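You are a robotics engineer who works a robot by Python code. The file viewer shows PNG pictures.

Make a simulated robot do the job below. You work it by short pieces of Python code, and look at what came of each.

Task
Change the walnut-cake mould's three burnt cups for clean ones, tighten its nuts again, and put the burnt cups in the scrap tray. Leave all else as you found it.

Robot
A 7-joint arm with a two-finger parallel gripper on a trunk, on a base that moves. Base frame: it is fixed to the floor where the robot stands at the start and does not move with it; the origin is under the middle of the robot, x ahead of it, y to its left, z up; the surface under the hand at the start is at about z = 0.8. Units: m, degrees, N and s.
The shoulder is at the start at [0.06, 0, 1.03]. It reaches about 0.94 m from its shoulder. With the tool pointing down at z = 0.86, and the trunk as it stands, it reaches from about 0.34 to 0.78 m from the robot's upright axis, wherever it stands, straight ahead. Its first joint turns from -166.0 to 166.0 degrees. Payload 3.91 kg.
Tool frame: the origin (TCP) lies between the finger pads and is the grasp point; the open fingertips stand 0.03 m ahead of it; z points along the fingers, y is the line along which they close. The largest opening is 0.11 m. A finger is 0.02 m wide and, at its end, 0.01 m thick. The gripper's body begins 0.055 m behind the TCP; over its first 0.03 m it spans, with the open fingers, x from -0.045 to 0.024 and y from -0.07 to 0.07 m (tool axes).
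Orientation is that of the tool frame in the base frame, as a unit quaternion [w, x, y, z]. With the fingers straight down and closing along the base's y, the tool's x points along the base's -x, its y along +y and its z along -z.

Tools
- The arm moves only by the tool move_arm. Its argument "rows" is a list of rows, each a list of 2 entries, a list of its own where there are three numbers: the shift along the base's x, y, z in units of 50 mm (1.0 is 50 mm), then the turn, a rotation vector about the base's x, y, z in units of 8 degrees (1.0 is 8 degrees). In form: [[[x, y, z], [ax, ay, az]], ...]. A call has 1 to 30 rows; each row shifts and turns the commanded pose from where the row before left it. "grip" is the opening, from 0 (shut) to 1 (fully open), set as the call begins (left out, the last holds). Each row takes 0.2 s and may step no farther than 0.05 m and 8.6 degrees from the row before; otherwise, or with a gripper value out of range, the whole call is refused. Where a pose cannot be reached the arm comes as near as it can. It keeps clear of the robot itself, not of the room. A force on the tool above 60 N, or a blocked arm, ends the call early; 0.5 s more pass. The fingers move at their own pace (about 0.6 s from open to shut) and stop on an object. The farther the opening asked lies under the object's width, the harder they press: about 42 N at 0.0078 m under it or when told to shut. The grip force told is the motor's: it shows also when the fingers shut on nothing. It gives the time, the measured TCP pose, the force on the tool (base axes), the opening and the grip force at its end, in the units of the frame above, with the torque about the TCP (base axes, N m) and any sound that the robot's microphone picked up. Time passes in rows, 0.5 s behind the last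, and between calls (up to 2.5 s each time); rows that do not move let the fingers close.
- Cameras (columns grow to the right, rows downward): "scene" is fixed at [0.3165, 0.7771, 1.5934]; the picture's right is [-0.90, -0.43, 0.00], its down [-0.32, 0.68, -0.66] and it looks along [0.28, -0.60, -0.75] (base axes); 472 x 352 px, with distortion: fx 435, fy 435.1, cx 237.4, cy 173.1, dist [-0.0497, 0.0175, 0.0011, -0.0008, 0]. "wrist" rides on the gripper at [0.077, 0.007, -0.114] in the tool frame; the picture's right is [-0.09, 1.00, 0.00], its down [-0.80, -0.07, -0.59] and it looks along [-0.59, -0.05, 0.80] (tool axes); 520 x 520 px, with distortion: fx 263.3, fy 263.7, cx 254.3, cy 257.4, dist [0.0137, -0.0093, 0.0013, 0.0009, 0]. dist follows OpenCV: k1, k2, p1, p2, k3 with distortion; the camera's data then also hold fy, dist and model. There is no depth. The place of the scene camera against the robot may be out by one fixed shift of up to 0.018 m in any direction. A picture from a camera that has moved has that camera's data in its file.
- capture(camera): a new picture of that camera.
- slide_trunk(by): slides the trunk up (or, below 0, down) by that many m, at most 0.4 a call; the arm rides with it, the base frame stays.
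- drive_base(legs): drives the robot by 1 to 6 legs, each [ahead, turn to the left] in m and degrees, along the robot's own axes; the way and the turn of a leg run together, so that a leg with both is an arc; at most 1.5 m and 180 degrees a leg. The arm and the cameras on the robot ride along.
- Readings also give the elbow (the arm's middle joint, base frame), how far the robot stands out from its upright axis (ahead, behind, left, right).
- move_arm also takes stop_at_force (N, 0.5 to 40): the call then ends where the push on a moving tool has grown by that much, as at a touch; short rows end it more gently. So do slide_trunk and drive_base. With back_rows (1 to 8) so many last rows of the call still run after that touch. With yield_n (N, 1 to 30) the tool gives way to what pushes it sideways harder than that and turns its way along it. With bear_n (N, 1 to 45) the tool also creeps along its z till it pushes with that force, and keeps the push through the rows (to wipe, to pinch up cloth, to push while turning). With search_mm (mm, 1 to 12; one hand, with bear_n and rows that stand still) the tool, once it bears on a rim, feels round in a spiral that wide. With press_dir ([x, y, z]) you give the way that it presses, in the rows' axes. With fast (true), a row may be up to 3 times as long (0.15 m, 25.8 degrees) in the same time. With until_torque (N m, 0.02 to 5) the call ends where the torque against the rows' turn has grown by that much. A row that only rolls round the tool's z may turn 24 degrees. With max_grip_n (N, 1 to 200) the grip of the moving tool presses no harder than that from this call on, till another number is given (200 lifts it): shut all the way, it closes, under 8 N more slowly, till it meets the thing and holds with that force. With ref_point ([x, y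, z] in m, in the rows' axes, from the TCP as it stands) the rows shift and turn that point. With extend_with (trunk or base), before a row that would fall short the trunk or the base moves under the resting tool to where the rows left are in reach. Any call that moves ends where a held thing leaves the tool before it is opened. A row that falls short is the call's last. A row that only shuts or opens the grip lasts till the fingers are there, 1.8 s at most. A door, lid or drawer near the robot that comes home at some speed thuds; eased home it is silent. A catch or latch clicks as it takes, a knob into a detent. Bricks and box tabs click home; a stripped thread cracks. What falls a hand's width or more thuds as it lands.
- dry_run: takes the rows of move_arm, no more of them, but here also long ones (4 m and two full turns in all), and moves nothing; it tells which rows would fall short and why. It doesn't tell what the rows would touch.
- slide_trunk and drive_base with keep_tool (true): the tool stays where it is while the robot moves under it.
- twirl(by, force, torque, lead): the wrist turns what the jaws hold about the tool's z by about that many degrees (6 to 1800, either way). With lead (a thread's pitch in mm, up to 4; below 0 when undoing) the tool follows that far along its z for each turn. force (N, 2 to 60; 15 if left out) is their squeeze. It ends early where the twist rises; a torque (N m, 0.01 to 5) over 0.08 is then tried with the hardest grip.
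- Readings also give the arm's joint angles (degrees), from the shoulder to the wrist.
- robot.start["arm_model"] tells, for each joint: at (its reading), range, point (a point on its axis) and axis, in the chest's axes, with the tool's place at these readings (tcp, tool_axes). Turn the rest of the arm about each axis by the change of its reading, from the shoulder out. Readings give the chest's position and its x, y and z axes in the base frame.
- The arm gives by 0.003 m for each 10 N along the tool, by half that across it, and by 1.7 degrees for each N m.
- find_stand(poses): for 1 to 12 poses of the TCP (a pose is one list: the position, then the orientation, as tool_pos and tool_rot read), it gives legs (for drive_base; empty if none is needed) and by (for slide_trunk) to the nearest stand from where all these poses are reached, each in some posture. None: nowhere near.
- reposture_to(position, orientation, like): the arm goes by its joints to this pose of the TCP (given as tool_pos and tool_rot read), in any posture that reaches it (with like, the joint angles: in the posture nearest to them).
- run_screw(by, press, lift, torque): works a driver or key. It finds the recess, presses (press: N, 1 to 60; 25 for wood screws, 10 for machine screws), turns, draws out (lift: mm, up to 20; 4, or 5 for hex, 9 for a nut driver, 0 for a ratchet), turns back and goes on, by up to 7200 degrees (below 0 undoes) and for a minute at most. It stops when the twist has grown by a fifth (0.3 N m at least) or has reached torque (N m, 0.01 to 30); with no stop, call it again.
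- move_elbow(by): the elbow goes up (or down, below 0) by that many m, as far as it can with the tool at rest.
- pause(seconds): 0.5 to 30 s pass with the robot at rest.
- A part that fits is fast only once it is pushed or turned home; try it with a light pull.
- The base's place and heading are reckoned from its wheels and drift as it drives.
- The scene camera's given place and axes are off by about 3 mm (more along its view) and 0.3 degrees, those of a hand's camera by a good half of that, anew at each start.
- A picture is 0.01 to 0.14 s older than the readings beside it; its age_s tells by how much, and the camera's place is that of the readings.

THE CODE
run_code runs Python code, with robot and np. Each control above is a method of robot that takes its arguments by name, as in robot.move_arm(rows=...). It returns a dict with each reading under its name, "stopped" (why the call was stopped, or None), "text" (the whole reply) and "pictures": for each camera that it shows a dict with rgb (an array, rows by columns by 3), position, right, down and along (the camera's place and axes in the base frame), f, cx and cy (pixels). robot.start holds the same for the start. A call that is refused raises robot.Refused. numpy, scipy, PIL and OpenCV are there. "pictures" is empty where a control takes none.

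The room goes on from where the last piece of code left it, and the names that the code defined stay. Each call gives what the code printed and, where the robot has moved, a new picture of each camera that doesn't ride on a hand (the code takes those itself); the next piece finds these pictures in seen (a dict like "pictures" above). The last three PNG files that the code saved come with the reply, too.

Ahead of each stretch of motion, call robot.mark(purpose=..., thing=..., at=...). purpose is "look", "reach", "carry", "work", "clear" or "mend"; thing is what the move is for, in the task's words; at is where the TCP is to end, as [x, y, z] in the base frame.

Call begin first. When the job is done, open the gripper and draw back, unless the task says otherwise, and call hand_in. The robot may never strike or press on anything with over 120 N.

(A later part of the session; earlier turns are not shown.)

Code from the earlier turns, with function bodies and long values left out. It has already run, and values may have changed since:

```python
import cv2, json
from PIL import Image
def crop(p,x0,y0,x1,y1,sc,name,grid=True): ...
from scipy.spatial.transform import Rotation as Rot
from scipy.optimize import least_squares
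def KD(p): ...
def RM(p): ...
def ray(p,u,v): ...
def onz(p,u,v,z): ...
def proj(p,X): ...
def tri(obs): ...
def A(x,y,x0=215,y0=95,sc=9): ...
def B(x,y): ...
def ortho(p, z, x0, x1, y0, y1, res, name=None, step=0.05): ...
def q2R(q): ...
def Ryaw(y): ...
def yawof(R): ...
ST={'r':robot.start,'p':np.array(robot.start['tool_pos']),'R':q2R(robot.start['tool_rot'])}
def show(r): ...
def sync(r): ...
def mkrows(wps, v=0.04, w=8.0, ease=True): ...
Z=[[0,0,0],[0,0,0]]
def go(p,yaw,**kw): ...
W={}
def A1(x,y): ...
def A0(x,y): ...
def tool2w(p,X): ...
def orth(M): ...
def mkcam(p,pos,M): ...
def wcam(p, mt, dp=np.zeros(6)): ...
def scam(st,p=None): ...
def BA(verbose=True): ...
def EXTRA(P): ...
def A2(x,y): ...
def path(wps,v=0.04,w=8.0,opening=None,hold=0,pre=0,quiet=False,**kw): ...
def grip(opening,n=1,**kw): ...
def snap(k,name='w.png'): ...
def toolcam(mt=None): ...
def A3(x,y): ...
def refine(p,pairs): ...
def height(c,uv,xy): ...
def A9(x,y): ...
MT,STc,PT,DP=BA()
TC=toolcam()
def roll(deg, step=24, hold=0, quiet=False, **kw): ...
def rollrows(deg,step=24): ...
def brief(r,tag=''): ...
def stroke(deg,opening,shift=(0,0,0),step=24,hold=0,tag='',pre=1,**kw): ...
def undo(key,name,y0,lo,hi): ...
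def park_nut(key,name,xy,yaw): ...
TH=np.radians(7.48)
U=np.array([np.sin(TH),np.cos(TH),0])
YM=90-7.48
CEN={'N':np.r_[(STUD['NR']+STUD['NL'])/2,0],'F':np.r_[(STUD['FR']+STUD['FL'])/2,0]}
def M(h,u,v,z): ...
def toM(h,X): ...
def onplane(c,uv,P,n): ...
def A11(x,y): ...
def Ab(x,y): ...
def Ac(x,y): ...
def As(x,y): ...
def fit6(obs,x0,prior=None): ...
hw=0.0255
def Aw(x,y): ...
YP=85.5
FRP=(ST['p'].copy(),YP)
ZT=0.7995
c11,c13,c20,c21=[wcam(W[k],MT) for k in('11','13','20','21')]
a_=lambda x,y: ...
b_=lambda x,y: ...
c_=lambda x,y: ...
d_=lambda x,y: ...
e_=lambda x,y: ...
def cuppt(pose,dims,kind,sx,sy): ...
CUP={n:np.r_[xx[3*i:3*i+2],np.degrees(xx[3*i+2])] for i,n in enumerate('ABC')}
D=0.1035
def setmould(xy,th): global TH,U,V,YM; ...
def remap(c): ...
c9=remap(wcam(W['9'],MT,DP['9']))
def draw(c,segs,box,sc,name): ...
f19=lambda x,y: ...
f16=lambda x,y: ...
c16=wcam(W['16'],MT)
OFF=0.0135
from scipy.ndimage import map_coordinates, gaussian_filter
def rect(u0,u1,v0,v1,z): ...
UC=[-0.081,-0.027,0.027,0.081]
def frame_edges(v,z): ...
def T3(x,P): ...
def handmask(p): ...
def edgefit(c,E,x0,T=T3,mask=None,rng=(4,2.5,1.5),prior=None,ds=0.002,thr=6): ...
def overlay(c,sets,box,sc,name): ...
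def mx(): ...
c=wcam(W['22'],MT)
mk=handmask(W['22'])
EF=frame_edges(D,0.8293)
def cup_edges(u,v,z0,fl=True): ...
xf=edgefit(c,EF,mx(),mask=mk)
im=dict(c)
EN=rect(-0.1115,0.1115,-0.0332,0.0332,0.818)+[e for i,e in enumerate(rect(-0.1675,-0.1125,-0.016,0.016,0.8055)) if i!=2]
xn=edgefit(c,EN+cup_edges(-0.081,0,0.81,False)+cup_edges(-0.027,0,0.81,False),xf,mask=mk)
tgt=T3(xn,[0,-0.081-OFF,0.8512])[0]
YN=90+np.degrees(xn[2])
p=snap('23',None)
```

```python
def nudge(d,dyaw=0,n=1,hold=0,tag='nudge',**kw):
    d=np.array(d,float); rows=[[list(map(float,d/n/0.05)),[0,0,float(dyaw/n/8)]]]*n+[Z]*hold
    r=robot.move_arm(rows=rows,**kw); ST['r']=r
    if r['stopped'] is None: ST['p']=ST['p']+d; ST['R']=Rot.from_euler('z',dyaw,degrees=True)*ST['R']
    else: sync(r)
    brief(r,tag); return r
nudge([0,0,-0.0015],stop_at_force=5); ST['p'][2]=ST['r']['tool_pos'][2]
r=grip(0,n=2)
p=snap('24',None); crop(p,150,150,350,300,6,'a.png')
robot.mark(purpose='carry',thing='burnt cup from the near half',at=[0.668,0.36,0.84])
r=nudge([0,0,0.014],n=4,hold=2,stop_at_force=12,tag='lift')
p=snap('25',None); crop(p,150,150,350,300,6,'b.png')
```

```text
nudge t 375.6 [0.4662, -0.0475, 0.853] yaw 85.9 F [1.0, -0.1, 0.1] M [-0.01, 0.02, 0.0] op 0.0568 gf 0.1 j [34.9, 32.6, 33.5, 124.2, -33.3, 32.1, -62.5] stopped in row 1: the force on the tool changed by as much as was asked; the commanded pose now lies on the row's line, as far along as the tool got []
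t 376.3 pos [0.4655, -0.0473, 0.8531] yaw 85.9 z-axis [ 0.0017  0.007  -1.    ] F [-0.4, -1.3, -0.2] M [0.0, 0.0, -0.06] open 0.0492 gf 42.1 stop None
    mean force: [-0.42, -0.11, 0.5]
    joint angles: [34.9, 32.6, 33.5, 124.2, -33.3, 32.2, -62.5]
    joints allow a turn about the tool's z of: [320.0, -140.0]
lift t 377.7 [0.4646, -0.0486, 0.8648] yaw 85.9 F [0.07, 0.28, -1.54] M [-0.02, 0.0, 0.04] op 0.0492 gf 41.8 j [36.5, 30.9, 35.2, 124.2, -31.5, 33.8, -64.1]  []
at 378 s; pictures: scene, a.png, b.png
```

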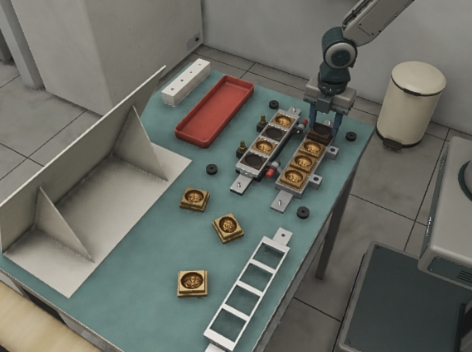

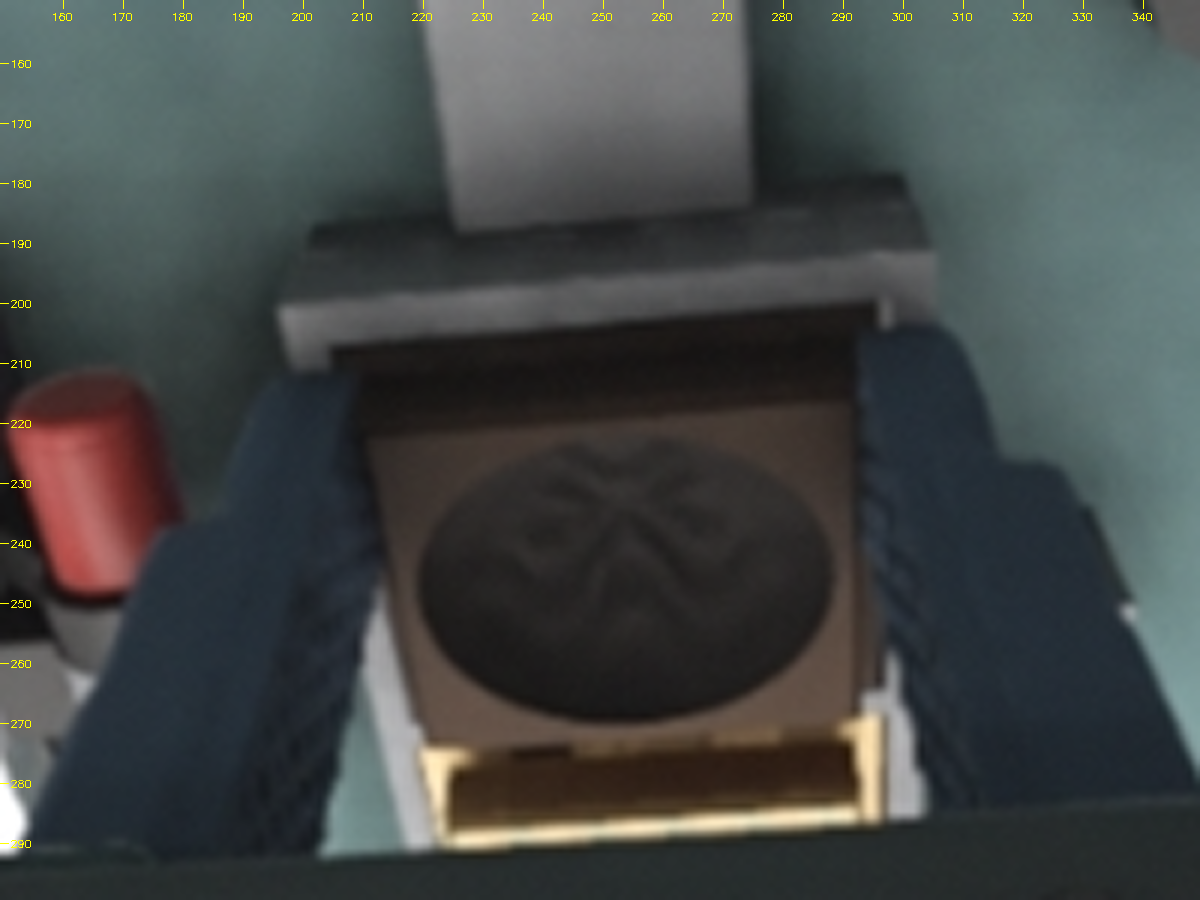

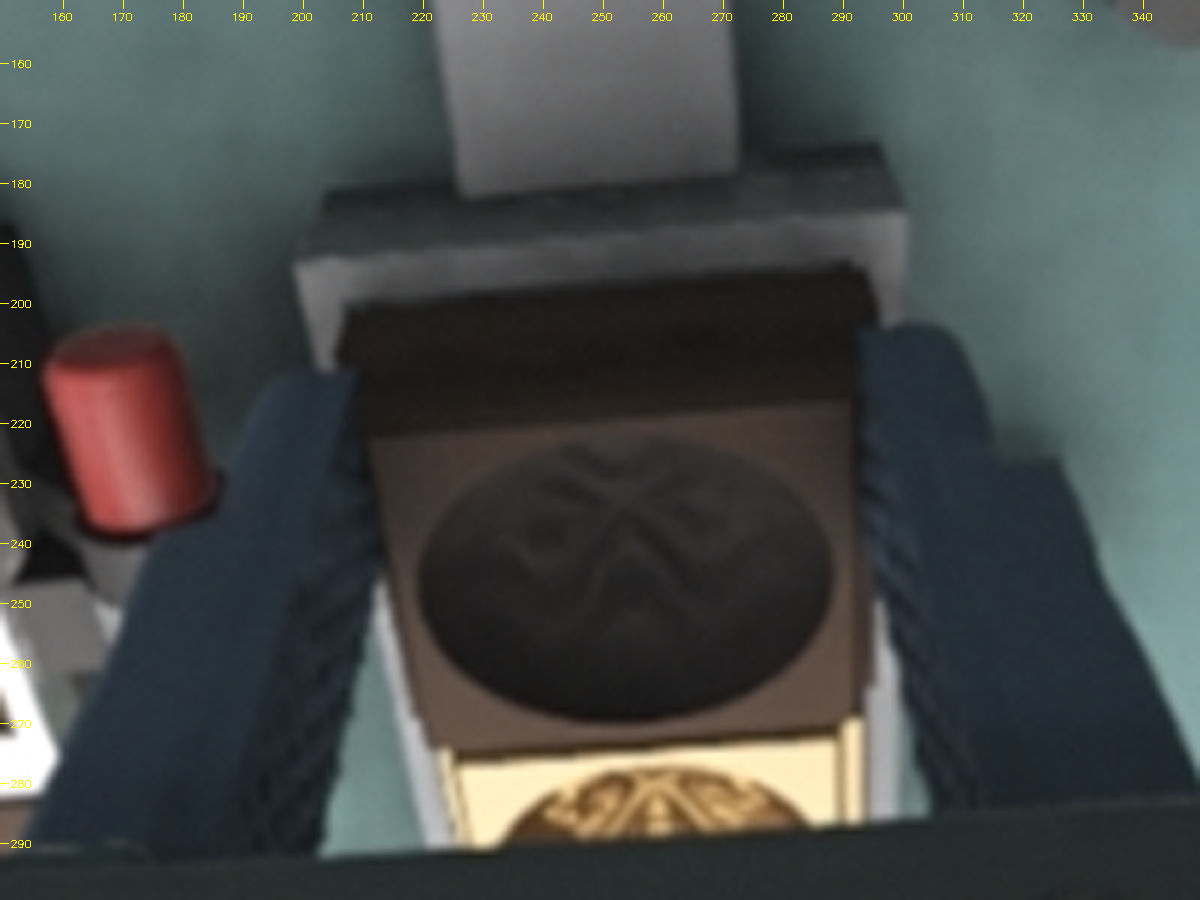

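```python
def incam(p): 
    c=dict(TC); c['rgb']=p['rgb']; return c
def Ttool(x,P):
    # part-local (v,u,z up) -> tool axes, for a part lined up with the hand; x=(dv,du,yaw,dz[,tilt about v])
    P=np.atleast_2d(P)
    if len(x)>4: P=Rot.from_euler('x',x[4]).apply(P)
    if len(x)>5: P=Rot.from_euler('y',x[5]).apply(P)
    Q=T3(x[:4],P); return np.c_[-Q[:,1],-Q[:,0],-Q[:,2]]
def ell(a,b,z,n=24,u=0,v=0):
    t=np.linspace(0,2*np.pi,n+1); P=np.c_[v+a*np.cos(t),u+b*np.sin(t),np.full(n+1,z)]; return [(P[i],P[i+1]) for i in range(n)]
ETOP=rect(-0.0205,0.0205,-0.024,0.024,0)
for k in('23','24','25'):
    xc=edgefit(incam(W[k]),ETOP,[0,0.0135,0,-0.023],T=Ttool,thr=3)
overlay(incam(W['25']),[(ETOP+ell(0.0213,0.018,0),xc,Ttool,(255,0,0))],(150,150,350,300),6,'a.png')
S1=np.array([0.668,0.365])
p0=ST['p'].copy()
path([(p0+[0,0,0.025],YN),(p0+[0.03,0.05,0.045],YN),([0.65,0.32,0.905],YN),([*S1,0.885],YN),([*S1,0.852],YN)],v=0.045)
p=snap('26')
r=go([*S1,0.836],YN,v=0.003,stop_at_force=3.5)
```

```text
edges 73 of 88 med|r| 0.10 [ 0.      0.0114 -0.0004 -0.0189]
edges 75 of 88 med|r| 0.15 [ 0.0008  0.0125 -0.0052 -0.0203]
edges 64 of 88 med|r| 0.10 [-0.0002  0.0113  0.0046 -0.0183]
t 381.0 pos [0.6686, 0.3642, 0.8512] yaw 85.7 z-axis [-0.0045 -0.0069 -1.    ] F [0.0, 0.2, -1.3] M [-0.01, 0.01, 0.0] open 0.0492 gf 42.3 stop None
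    joint angles: [-20.9, 71.0, 31.1, 41.2, -30.8, 73.6, -44.1]
    joints allow a turn about the tool's z of: [230.0, -130.0]
t 382.6 pos [0.6685, 0.3658, 0.8418] yaw 85.7 z-axis [-0.003  -0.0055 -1.    ] F [-1.0, -0.7, 0.0] M [0.03, -0.05, 0.0] open 0.0492 gf 41.8 stop stopped in row 5: the force on the tool changed by as much as was asked; the commanded pose now lies on the row's line, as far along as the tool got
    joint angles: [-21.3, 72.0, 30.8, 40.4, -30.8, 73.3, -44.1]
    joints allow a turn about the tool's z of: [230.0, -130.0]
    stopped in row 5: the force on the tool changed by as much as was asked; the commanded pose now lies on the row's line, as far along as the tool got
at 383 s; pictures: scene, a.png, w.png
```

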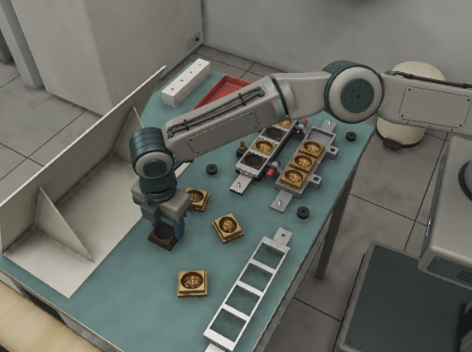

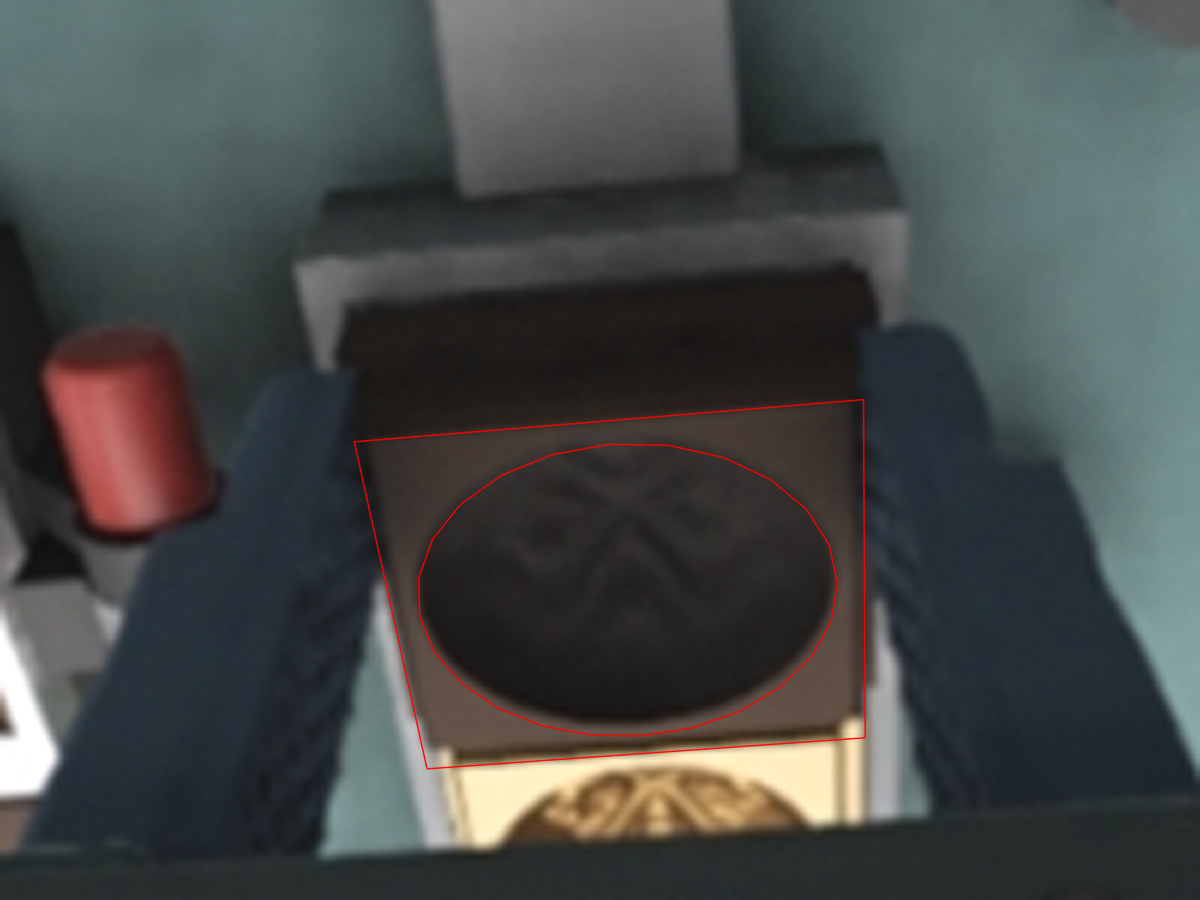

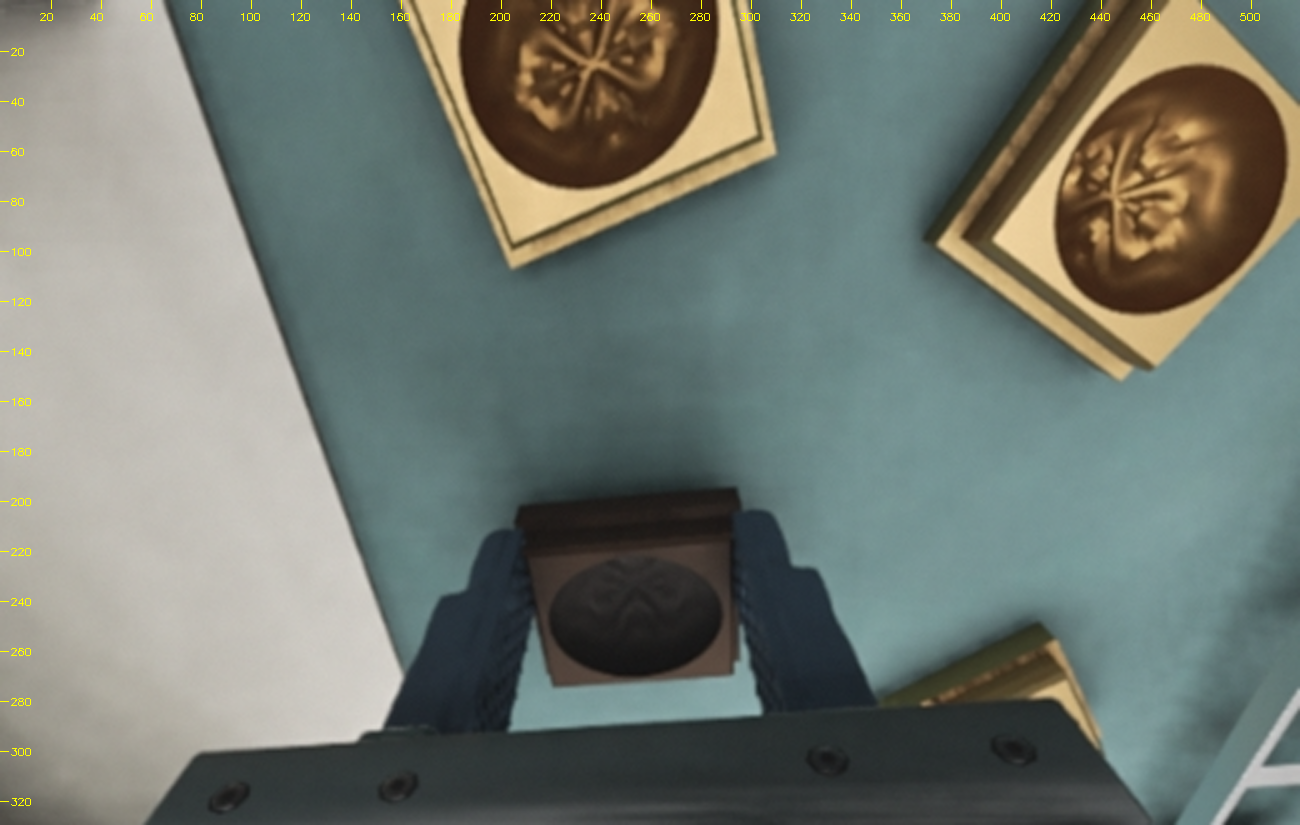

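```python
BURNT=[(ST['p'].copy(),YN)]
def cupview(c,cx,cy,th,z,res=0.00012,half=0.026):
    g=np.arange(-half,half,res); vv,uu=np.meshgrid(g,-g)
    # follow the bowl's surface roughly
    dep=0.013*np.sqrt(np.clip(1-(vv/0.0213)**2-(uu/0.018)**2,0,1))
    P=T3([cx,cy,th],np.c_[vv.ravel(),uu.ravel(),z-dep.ravel()]); uv=proj(c,P).astype('f4')
    return cv2.remap(c['rgb'],uv[:,0].reshape(vv.shape),uv[:,1].reshape(vv.shape),cv2.INTER_CUBIC)
c26=wcam(W['26'],MT); c14=remap(wcam(W['14'],MT))
ECUP=cup_edges(0,0,ZT)
xa=edgefit(c26,ECUP,np.r_[CUP['A'][:2],np.radians(CUP['A'][2])],rng=(2.5,1.5,1.2))
xb=edgefit(c26,ECUP,np.r_[CUP['B'][:2],np.radians(CUP['B'][2])],rng=(2.5,1.5,1.2)); print(CUP,np.degrees(xa[2]),np.degrees(xb[2]))
ims=[cupview(c9,*M('F',-0.081,0,0)[:2],-TH,0.8293),cupview(c16,*M('N',-0.027,0,0)[:2],-TH,0.8293),cupview(c14,*M('N',0.081,0,0)[:2],-TH,0.8293),
cupview(c26,*xa,0.819),cupview(c11,*xa,0.819),cupview(c26,*xb,0.819)]
Image.fromarray(np.vstack([np.hstack(ims[:3]),np.hstack(ims[3:])])).save('a.png')
crop(robot.capture(camera='scene')['pictures']['scene'],285,110,350,175,14,'b.png')
```

```text
edges 100 of 109 med|r| 0.10 [0.6596 0.2683 0.1865]
edges 125 of 151 med|r| 0.21 [ 0.5588  0.3058 -0.6632]
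{'A': array([ 0.6599,  0.2674, 10.7561]), 'B': array([  0.5581,   0.3052, -37.1923]), 'C': array([ 0.5631,  0.4512, 27.7098])} 10.68778450638977 -38.001009021751734
at 383 s; pictures: a.png, b.png
```

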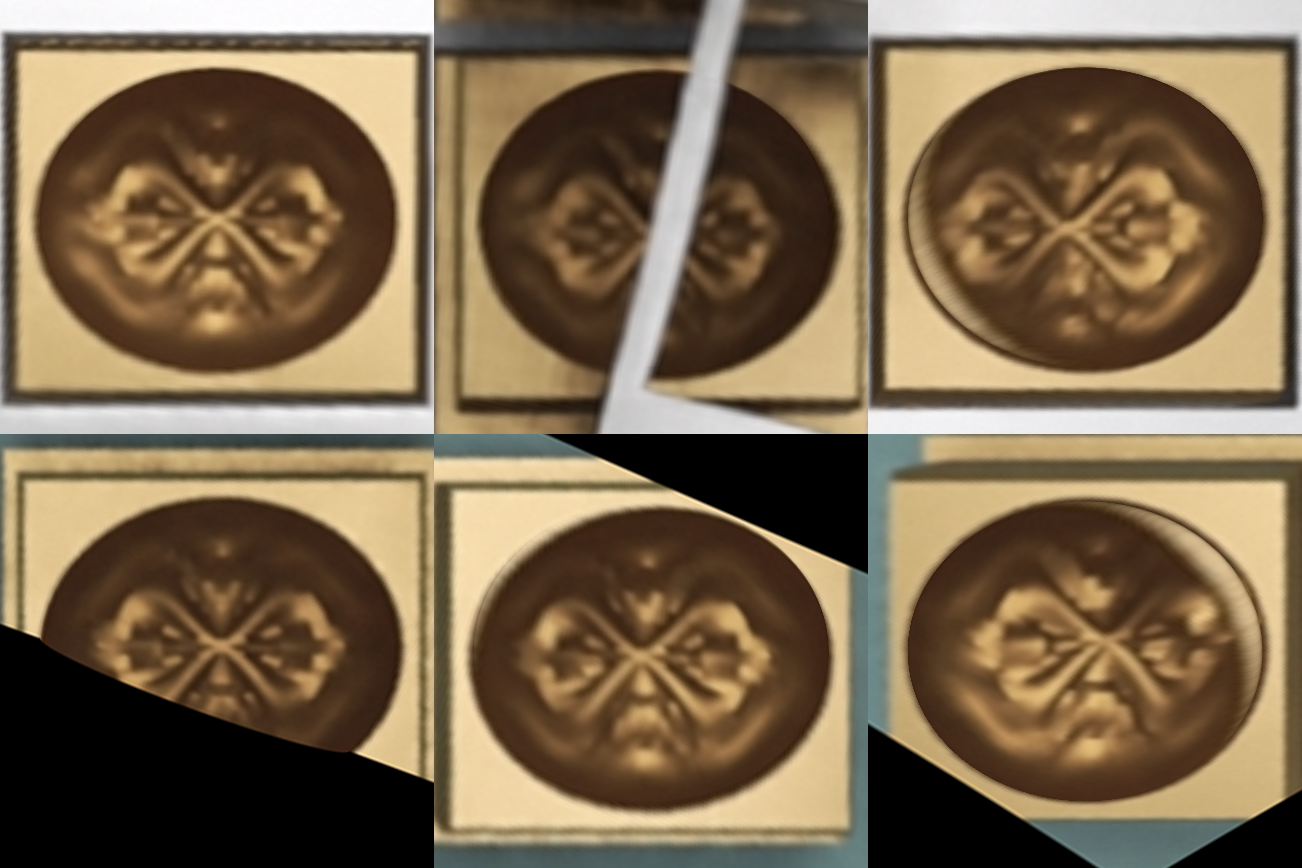

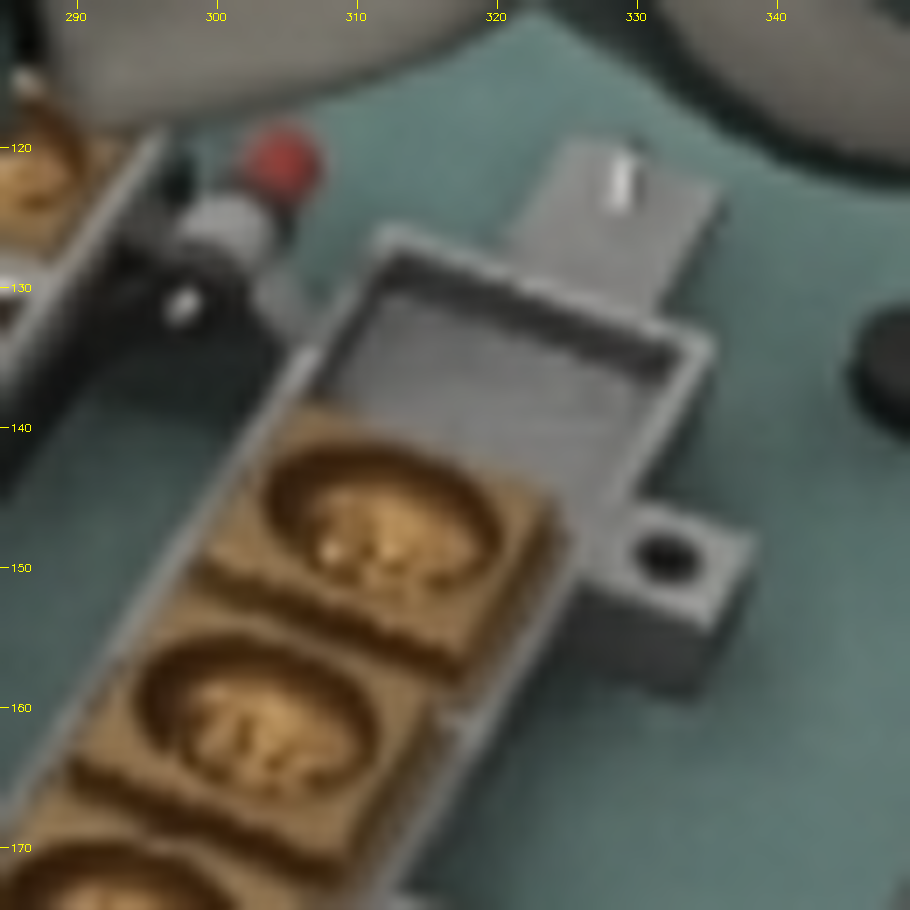

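```python
robot.mark(purpose='clear',thing='burnt cup from the near half',at=[*BURNT[0][0][:2],0.865])
grip(0.062)
OFF=0.0145
ga=T3(xa,[0,-OFF,0.8415])[0]; ya=90+np.degrees(xa[2])
robot.mark(purpose='reach',thing='first clean cup',at=list(ga))
p0=ST['p'].copy()
path([(p0+[0,0,0.028],YN),(p0+[0,-0.02,0.036],YN+3),(ga+[0,0.012,0.036],ya),(ga+[0,0,0.022],ya)],v=0.03)
p=snap('27',None); c=wcam(p,MT)
xa2=edgefit(c,ECUP,xa,mask=handmask(p),rng=(3,1.5,1.2))
overlay(c,[(ECUP,xa2,T3,(255,0,0))],(150,150,350,300),6,'a.png')
```

```text
t 383.1 pos [0.6683, 0.3661, 0.8436] yaw 85.7 z-axis [-0.003  -0.0055 -1.    ] F [0.2, -0.3, 0.1] M [-0.03, -0.02, -0.02] open 0.0622 gf 0.0 stop None
    mean force: [-0.09, -0.37, -0.31]
    joint angles: [-21.2, 71.8, 30.8, 40.9, -30.8, 73.0, -43.9]
    joints allow a turn about the tool's z of: [230.0, -130.0]
t 384.7 pos [0.662, 0.2528, 0.8642] yaw 100.6 z-axis [-0.0015  0.0013 -1.    ] F [-0.4, 0.1, -0.2] M [-0.01, 0.01, 0.0] open 0.0622 gf 0.1 stop None
    joint angles: [-6.1, 59.6, 33.3, 65.8, -31.9, 63.3, -60.5]
    joints allow a turn about the tool's z of: [270.0, -120.0]
edges 176 of 192 med|r| 0.42 [0.6593 0.2684 0.1822]
at 385 s; pictures: scene, a.png
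```

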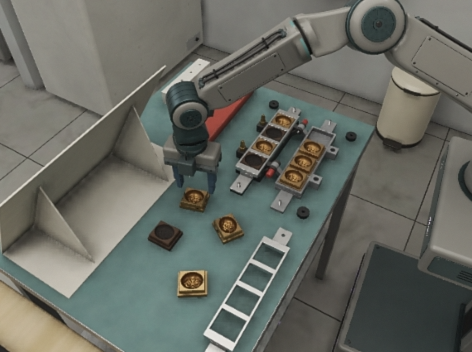

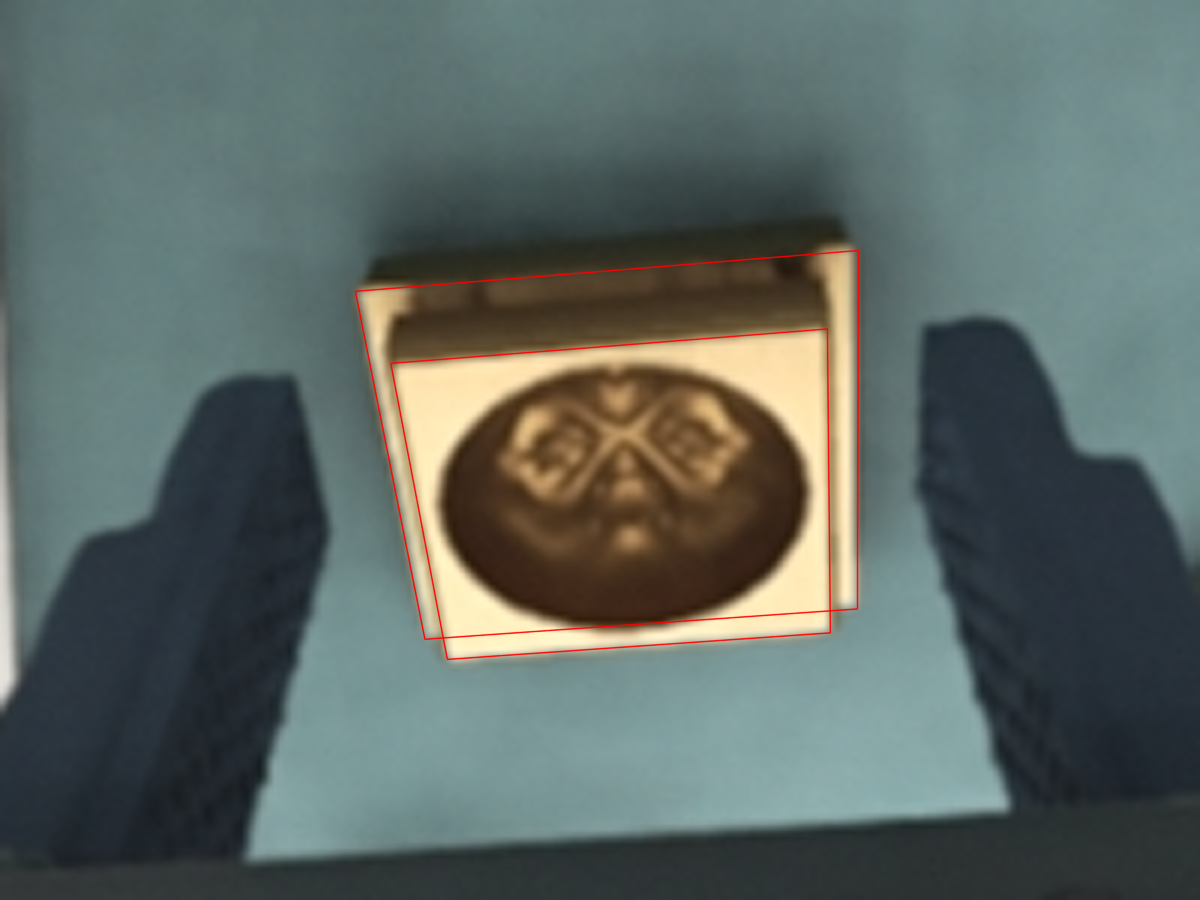

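```python
ga=T3(xa2,[0,-OFF,0.8413])[0]; ST['p']=0.5*(ST['p']+c['tp'])
r=go(ga,ya,v=0.015,stop_at_force=5,quiet=True); brief(r,'down')
r=grip(0,n=2); zgrip=r['tool_pos'][2]; snap('28',None)
tg=T3(xn,[0,-0.081-OFF,0.864])[0]
robot.mark(purpose='carry',thing='first clean cup',at=[*tg[:2],0.8525])
p0=ST['p'].copy()
path([(p0+[0,0,0.03],ya),(p0+[-0.025,-0.035,0.062],ya-3),(tg+[0.015,0.025,0.04],YN),(tg+[0,0,0.022],YN),(tg,YN)],v=0.042,hold=1)
p=snap('29',None); crop(p,150,140,350,300,6,'a.png')
```

```text
down t 386.0 [0.6632, 0.2562, 0.8409] yaw 100.6 F [0.4, -0.2, 0.6] M [-0.01, -0.03, 0.04] op 0.0622 gf 0.1 j [-6.7, 61.6, 32.5, 65.6, -32.5, 61.5, -60.0]  []
t 386.8 pos [0.6632, 0.2562, 0.8413] yaw 100.6 z-axis [ 0. -0. -1.] F [-0.2, -0.2, 0.2] M [0.03, 0.02, -0.02] open 0.0551 gf 42.1 stop None
    mean force: [-0.24, 0.12, 0.29]
    joint angles: [-6.8, 61.6, 32.5, 65.5, -32.5, 61.5, -60.0]
    joints allow a turn about the tool's z of: [270.0, -120.0]
t 389.8 pos [0.4653, -0.0532, 0.8644] yaw 85.5 z-axis [ 0.0057 -0.0002 -1.    ] F [0.8, -9.9, 5.5] M [-0.2, 0.09, 0.11] open 0.0491 gf 41.5 stop None
    joint angles: [33.0, 29.8, 30.6, 124.2, -28.3, 32.4, -67.2]
    joints allow a turn about the tool's z of: [320.0, -140.0]
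at 390 s; pictures: scene, a.png
```

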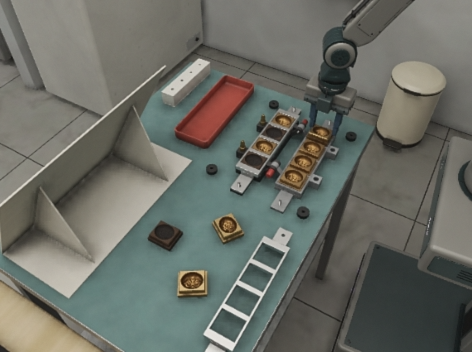

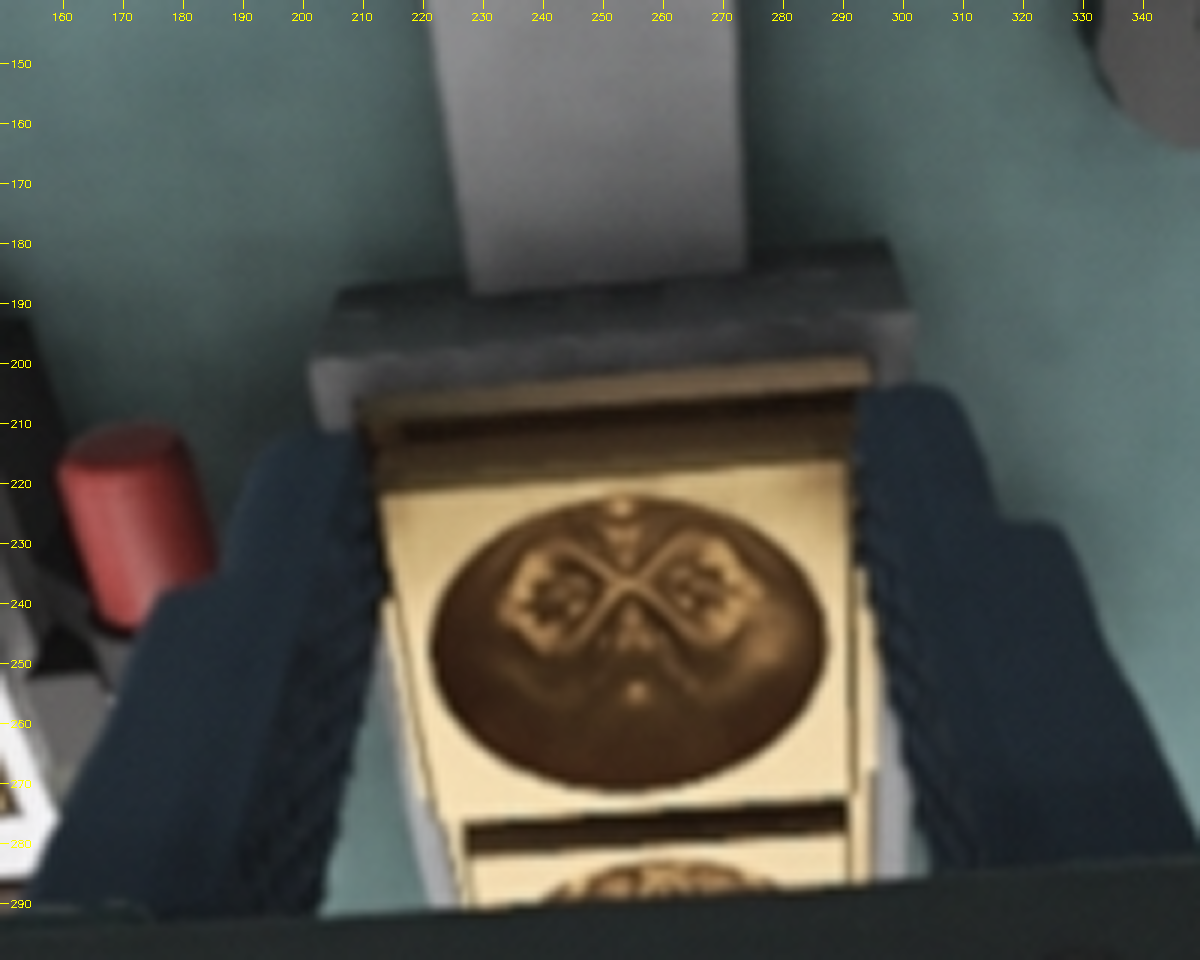

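```python
print(ST['r']['text']); print(tg,ST['p'])
r=robot.capture(camera='scene'); s3=r['pictures']['scene']; print(r['text'])
crop(s3,280,95,360,190,11,'b.png')
crop(W['28'],150,140,350,300,6,'c.png')
p=snap('30',None); c=wcam(p,MT); print(c['tp'])
xf=edgefit(c,EF,xf,mask=handmask(p),rng=(8,4,2,1.5))
g=lambda x,y:A(x,y,150,140,6); ct=incam(p)
o=least_squares(lambda x:np.concatenate([proj(ct,Ttool(x,P))[0]-uv for P,uv in [((0.024,-0.0205,0),g(381,494)),((-0.024,-0.0205,0),g(843,461)),((-0.024,0.0205,0),g(850,793)),((0.024,0.0205,0),g(441,822))]]),[0,0.0145,0,-0.023,0.0],x_scale=0.001)
print(o.x,np.degrees(o.x[[2,4]]),o.fun)
crop(p,0,0,520,330,2.5,'a.png')
```

```text
clock: 389.8
tool_pos: [0.4653, -0.0532, 0.8644]
tool_rot: [0.002, -0.679, 0.734, -0.002]
contact_force: [0.8, -9.9, 5.5]
moment: [-0.2, 0.09, 0.11]
opening: 0.0491
gripper_force: 41.5
joint angles: [33.0, 29.8, 30.6, 124.2, -28.3, 32.4, -67.2]
elbow: [0.2488, -0.1025, 1.3446]
joints allow a turn about the tool's z of: [320.0, -140.0]
trunk travel left (down, up): [-0.478, 0.132]
robot x, y, heading: [0.0004, -0.0015, 0.0]
stands out: [0.522, 0.25, 0.258, 0.258]
chest position: [-0.0008, -0.0002, 1.0322]
chest axes: [[1.0, -0.0017, 0.0001], [0.0017, 1.0, 0.0009], [-0.0001, -0.0009, 1.0]]
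[ 0.4655 -0.0481  0.864 ] [ 0.4653 -0.0532  0.8644]
taken
[ 0.4648 -0.0535  0.8646]
edges 188 of 188 med|r| 0.13 [ 0.4716  0.0452 -0.0728]
[ 0.0003  0.0185 -0.0001 -0.0299  0.1168] [-0.0085  6.6923] [ 0.1788  0.3005  0.025  -0.2492  0.0222  0.0825 -0.2522 -0.1368]
at 390 s; pictures: b.png, c.png, a.png
```

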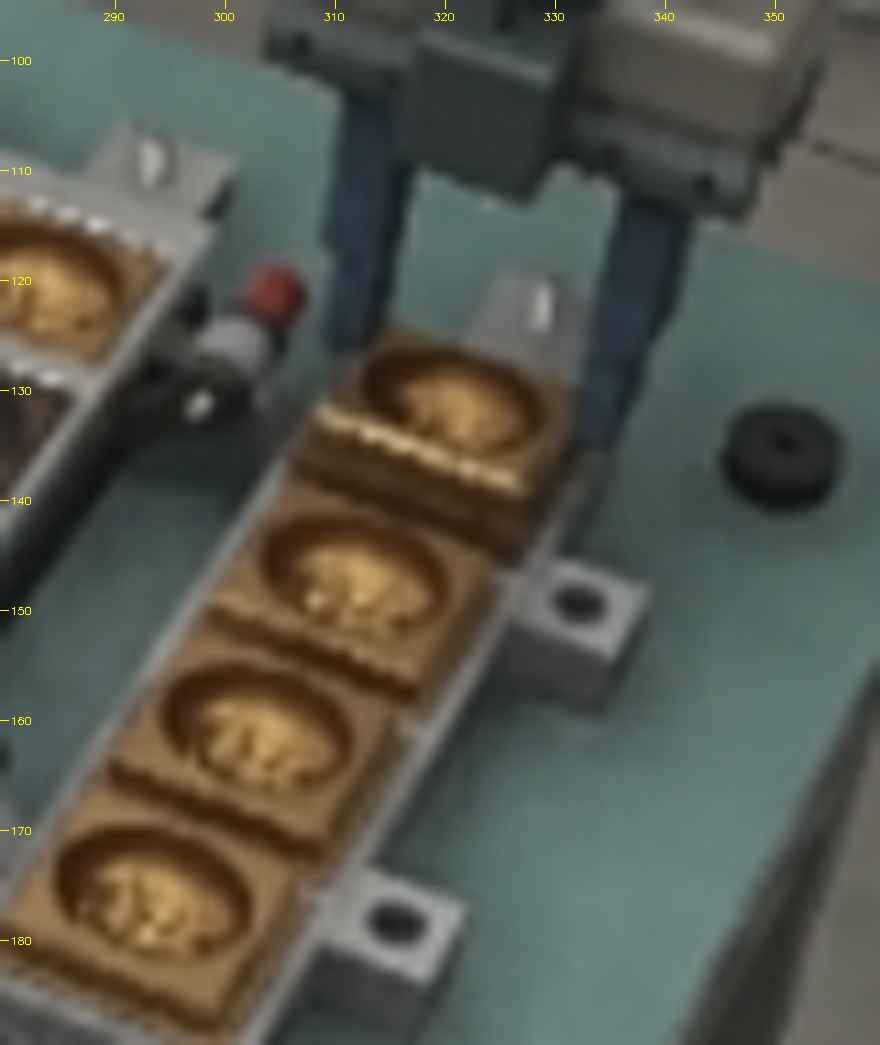

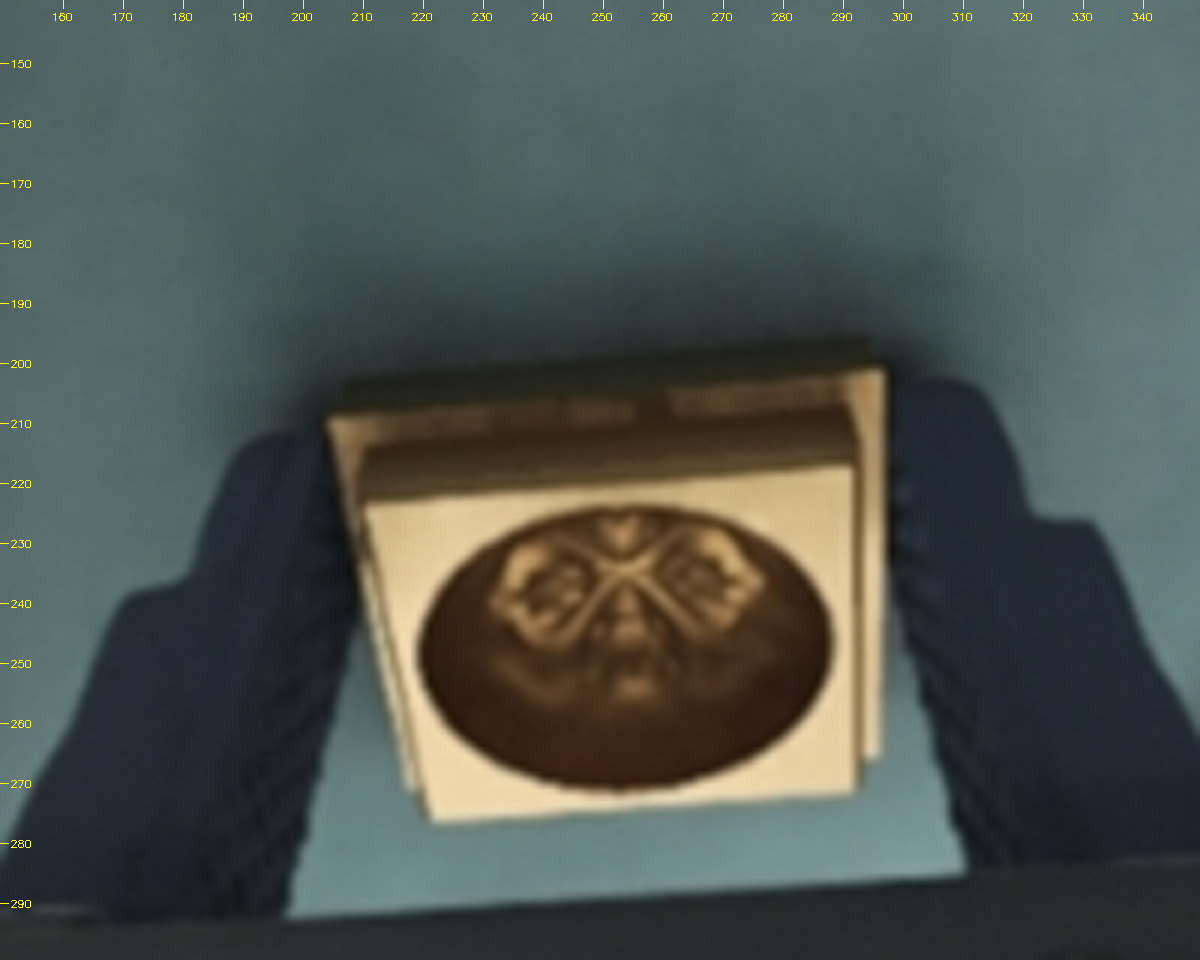

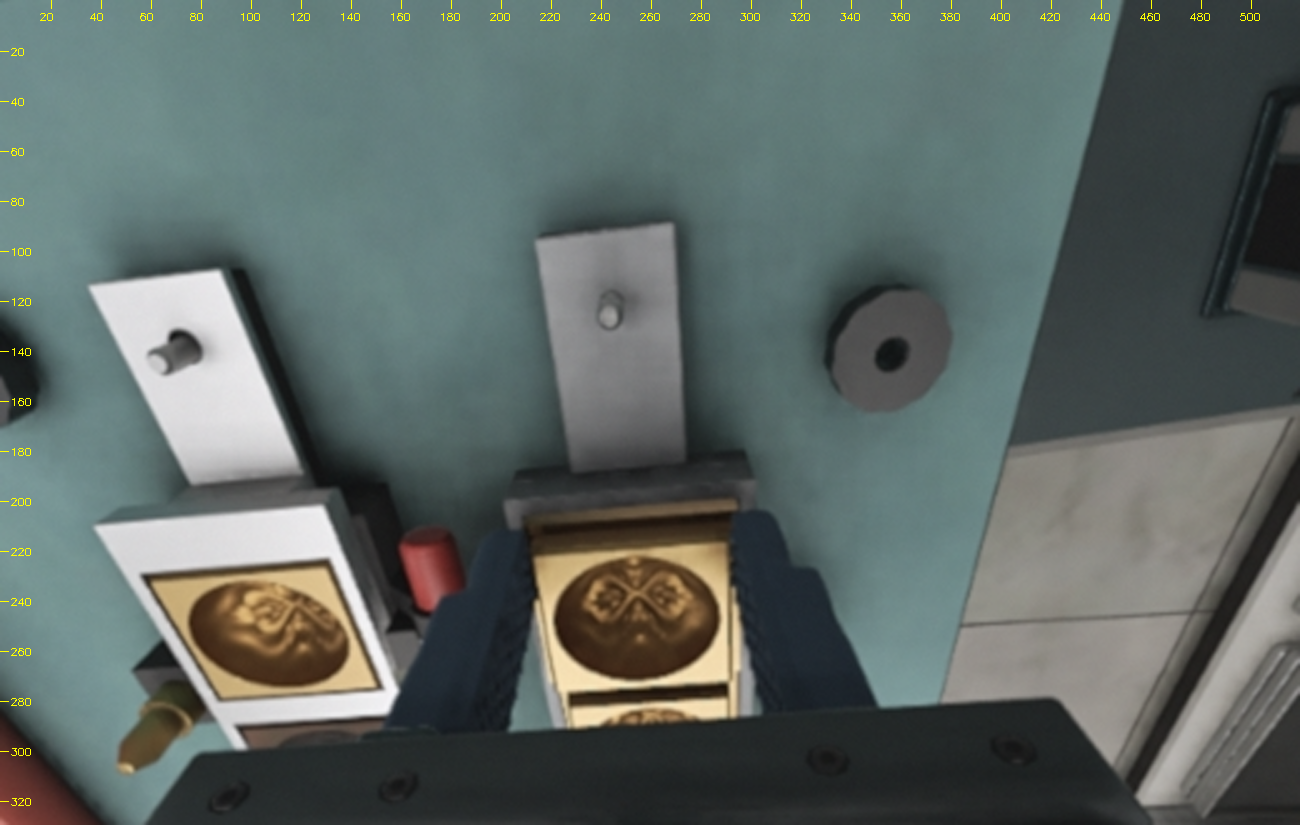

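```python
robot.mark(purpose='mend',thing='first clean cup',at=[0.4653,-0.053,0.861])
r=nudge(-0.002*U,n=2,hold=3)
def cup_in_hand(p,x0,show=None):
    ct=incam(p); E=[ETOP[0],ETOP[2]]+ell(0.0206,0.0174,0)
    x=edgefit(ct,E,x0,T=Ttool,rng=(3,2,1.5))
    if show: overlay(ct,[(ETOP+E,x,Ttool,(255,0,0))],(150,140,350,300),6,show)
    return x
p=snap('31',None); xc=cup_in_hand(p,o.x,'a.png'); c=wcam(p,MT); print(c['tp']); edgefit(c,EF,xf,mask=handmask(p),rng=(8,4,2,1.5));
```

```text
nudge t 390.9 [0.465, -0.0529, 0.8639] yaw 85.7 F [0.16, -5.81, 3.17] M [-0.09, 0.02, 0.02] op 0.0491 gf 41.4 j [33.4, 29.9, 30.8, 124.3, -28.1, 32.3, -67.5]  []
edges 91 of 96 med|r| 0.14 [-0.0003  0.0118 -0.0003 -0.0192  0.019 ]
[ 0.4647 -0.0529  0.8641]
edges 190 of 190 med|r| 0.13 [ 0.4718  0.0456 -0.0715]
at 391 s; pictures: scene, a.png
```

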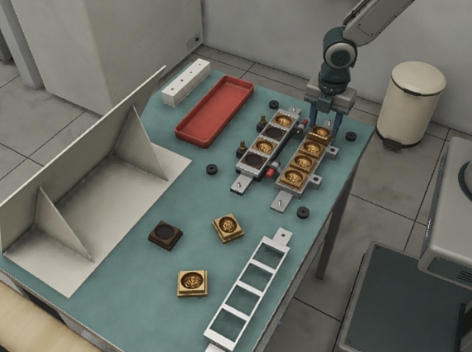

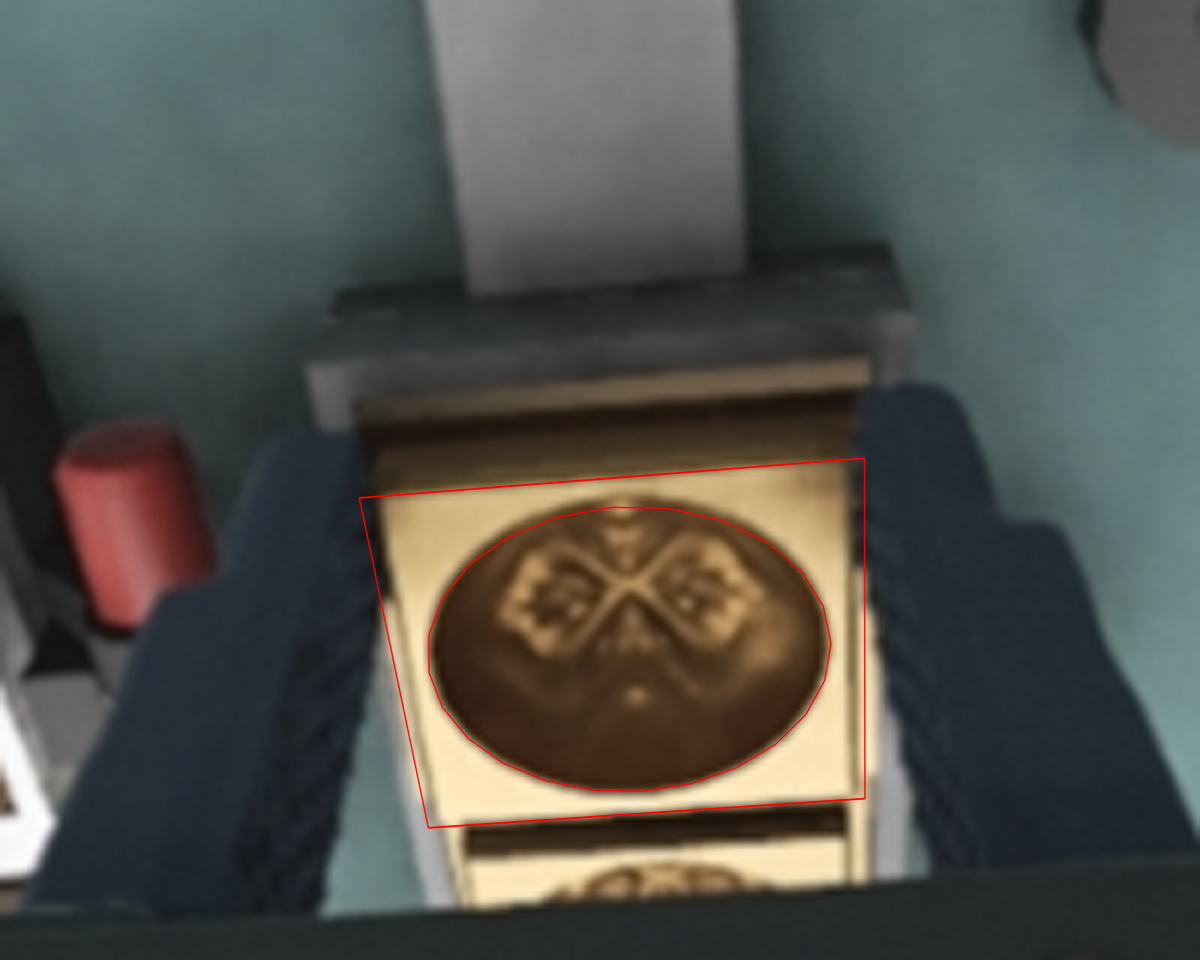

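```python
def Tdim(x,P):   # P in unit coords; kind in z: 0 rect, 1 ellipse
    P=np.atleast_2d(P); k=P[:,2]>0.5
    Q=np.c_[P[:,0]*np.where(k,x[5],0.024)/0.024,P[:,1]*np.where(k,x[6],x[4])/0.0205,np.zeros(len(P))]
    return Ttool(x[:4],Q)
EU=ETOP+ell(0.024,0.0205,1.0)
for k,z in(('28',-0.022),('27',-0.045)):
    xd=edgefit(incam(W[k]),EU,[0,0.0145,0,z,0.0205,0.0215,0.018],T=Tdim,rng=(3,2,1.2))
r=nudge(-0.003*U,n=3,hold=3)
p=snap('32',None); crop(p,150,140,350,300,6,'a.png')
```

```text
edges 144 of 144 med|r| 0.08 [ 0.0003  0.0156  0.0002 -0.0247  0.0207  0.0221  0.0186]
edges 116 of 144 med|r| 0.09 [ 0.0007  0.0183  0.0028 -0.048   0.018   0.0221  0.0185]
nudge t 392.3 [0.4643, -0.0517, 0.8653] yaw 85.6 F [-0.06, -1.72, -0.22] M [0.0, -0.03, 0.0] op 0.0491 gf 41.6 j [34.3, 30.1, 32.0, 124.3, -29.2, 32.8, -66.4]  []
at 392 s; pictures: scene, a.png
```

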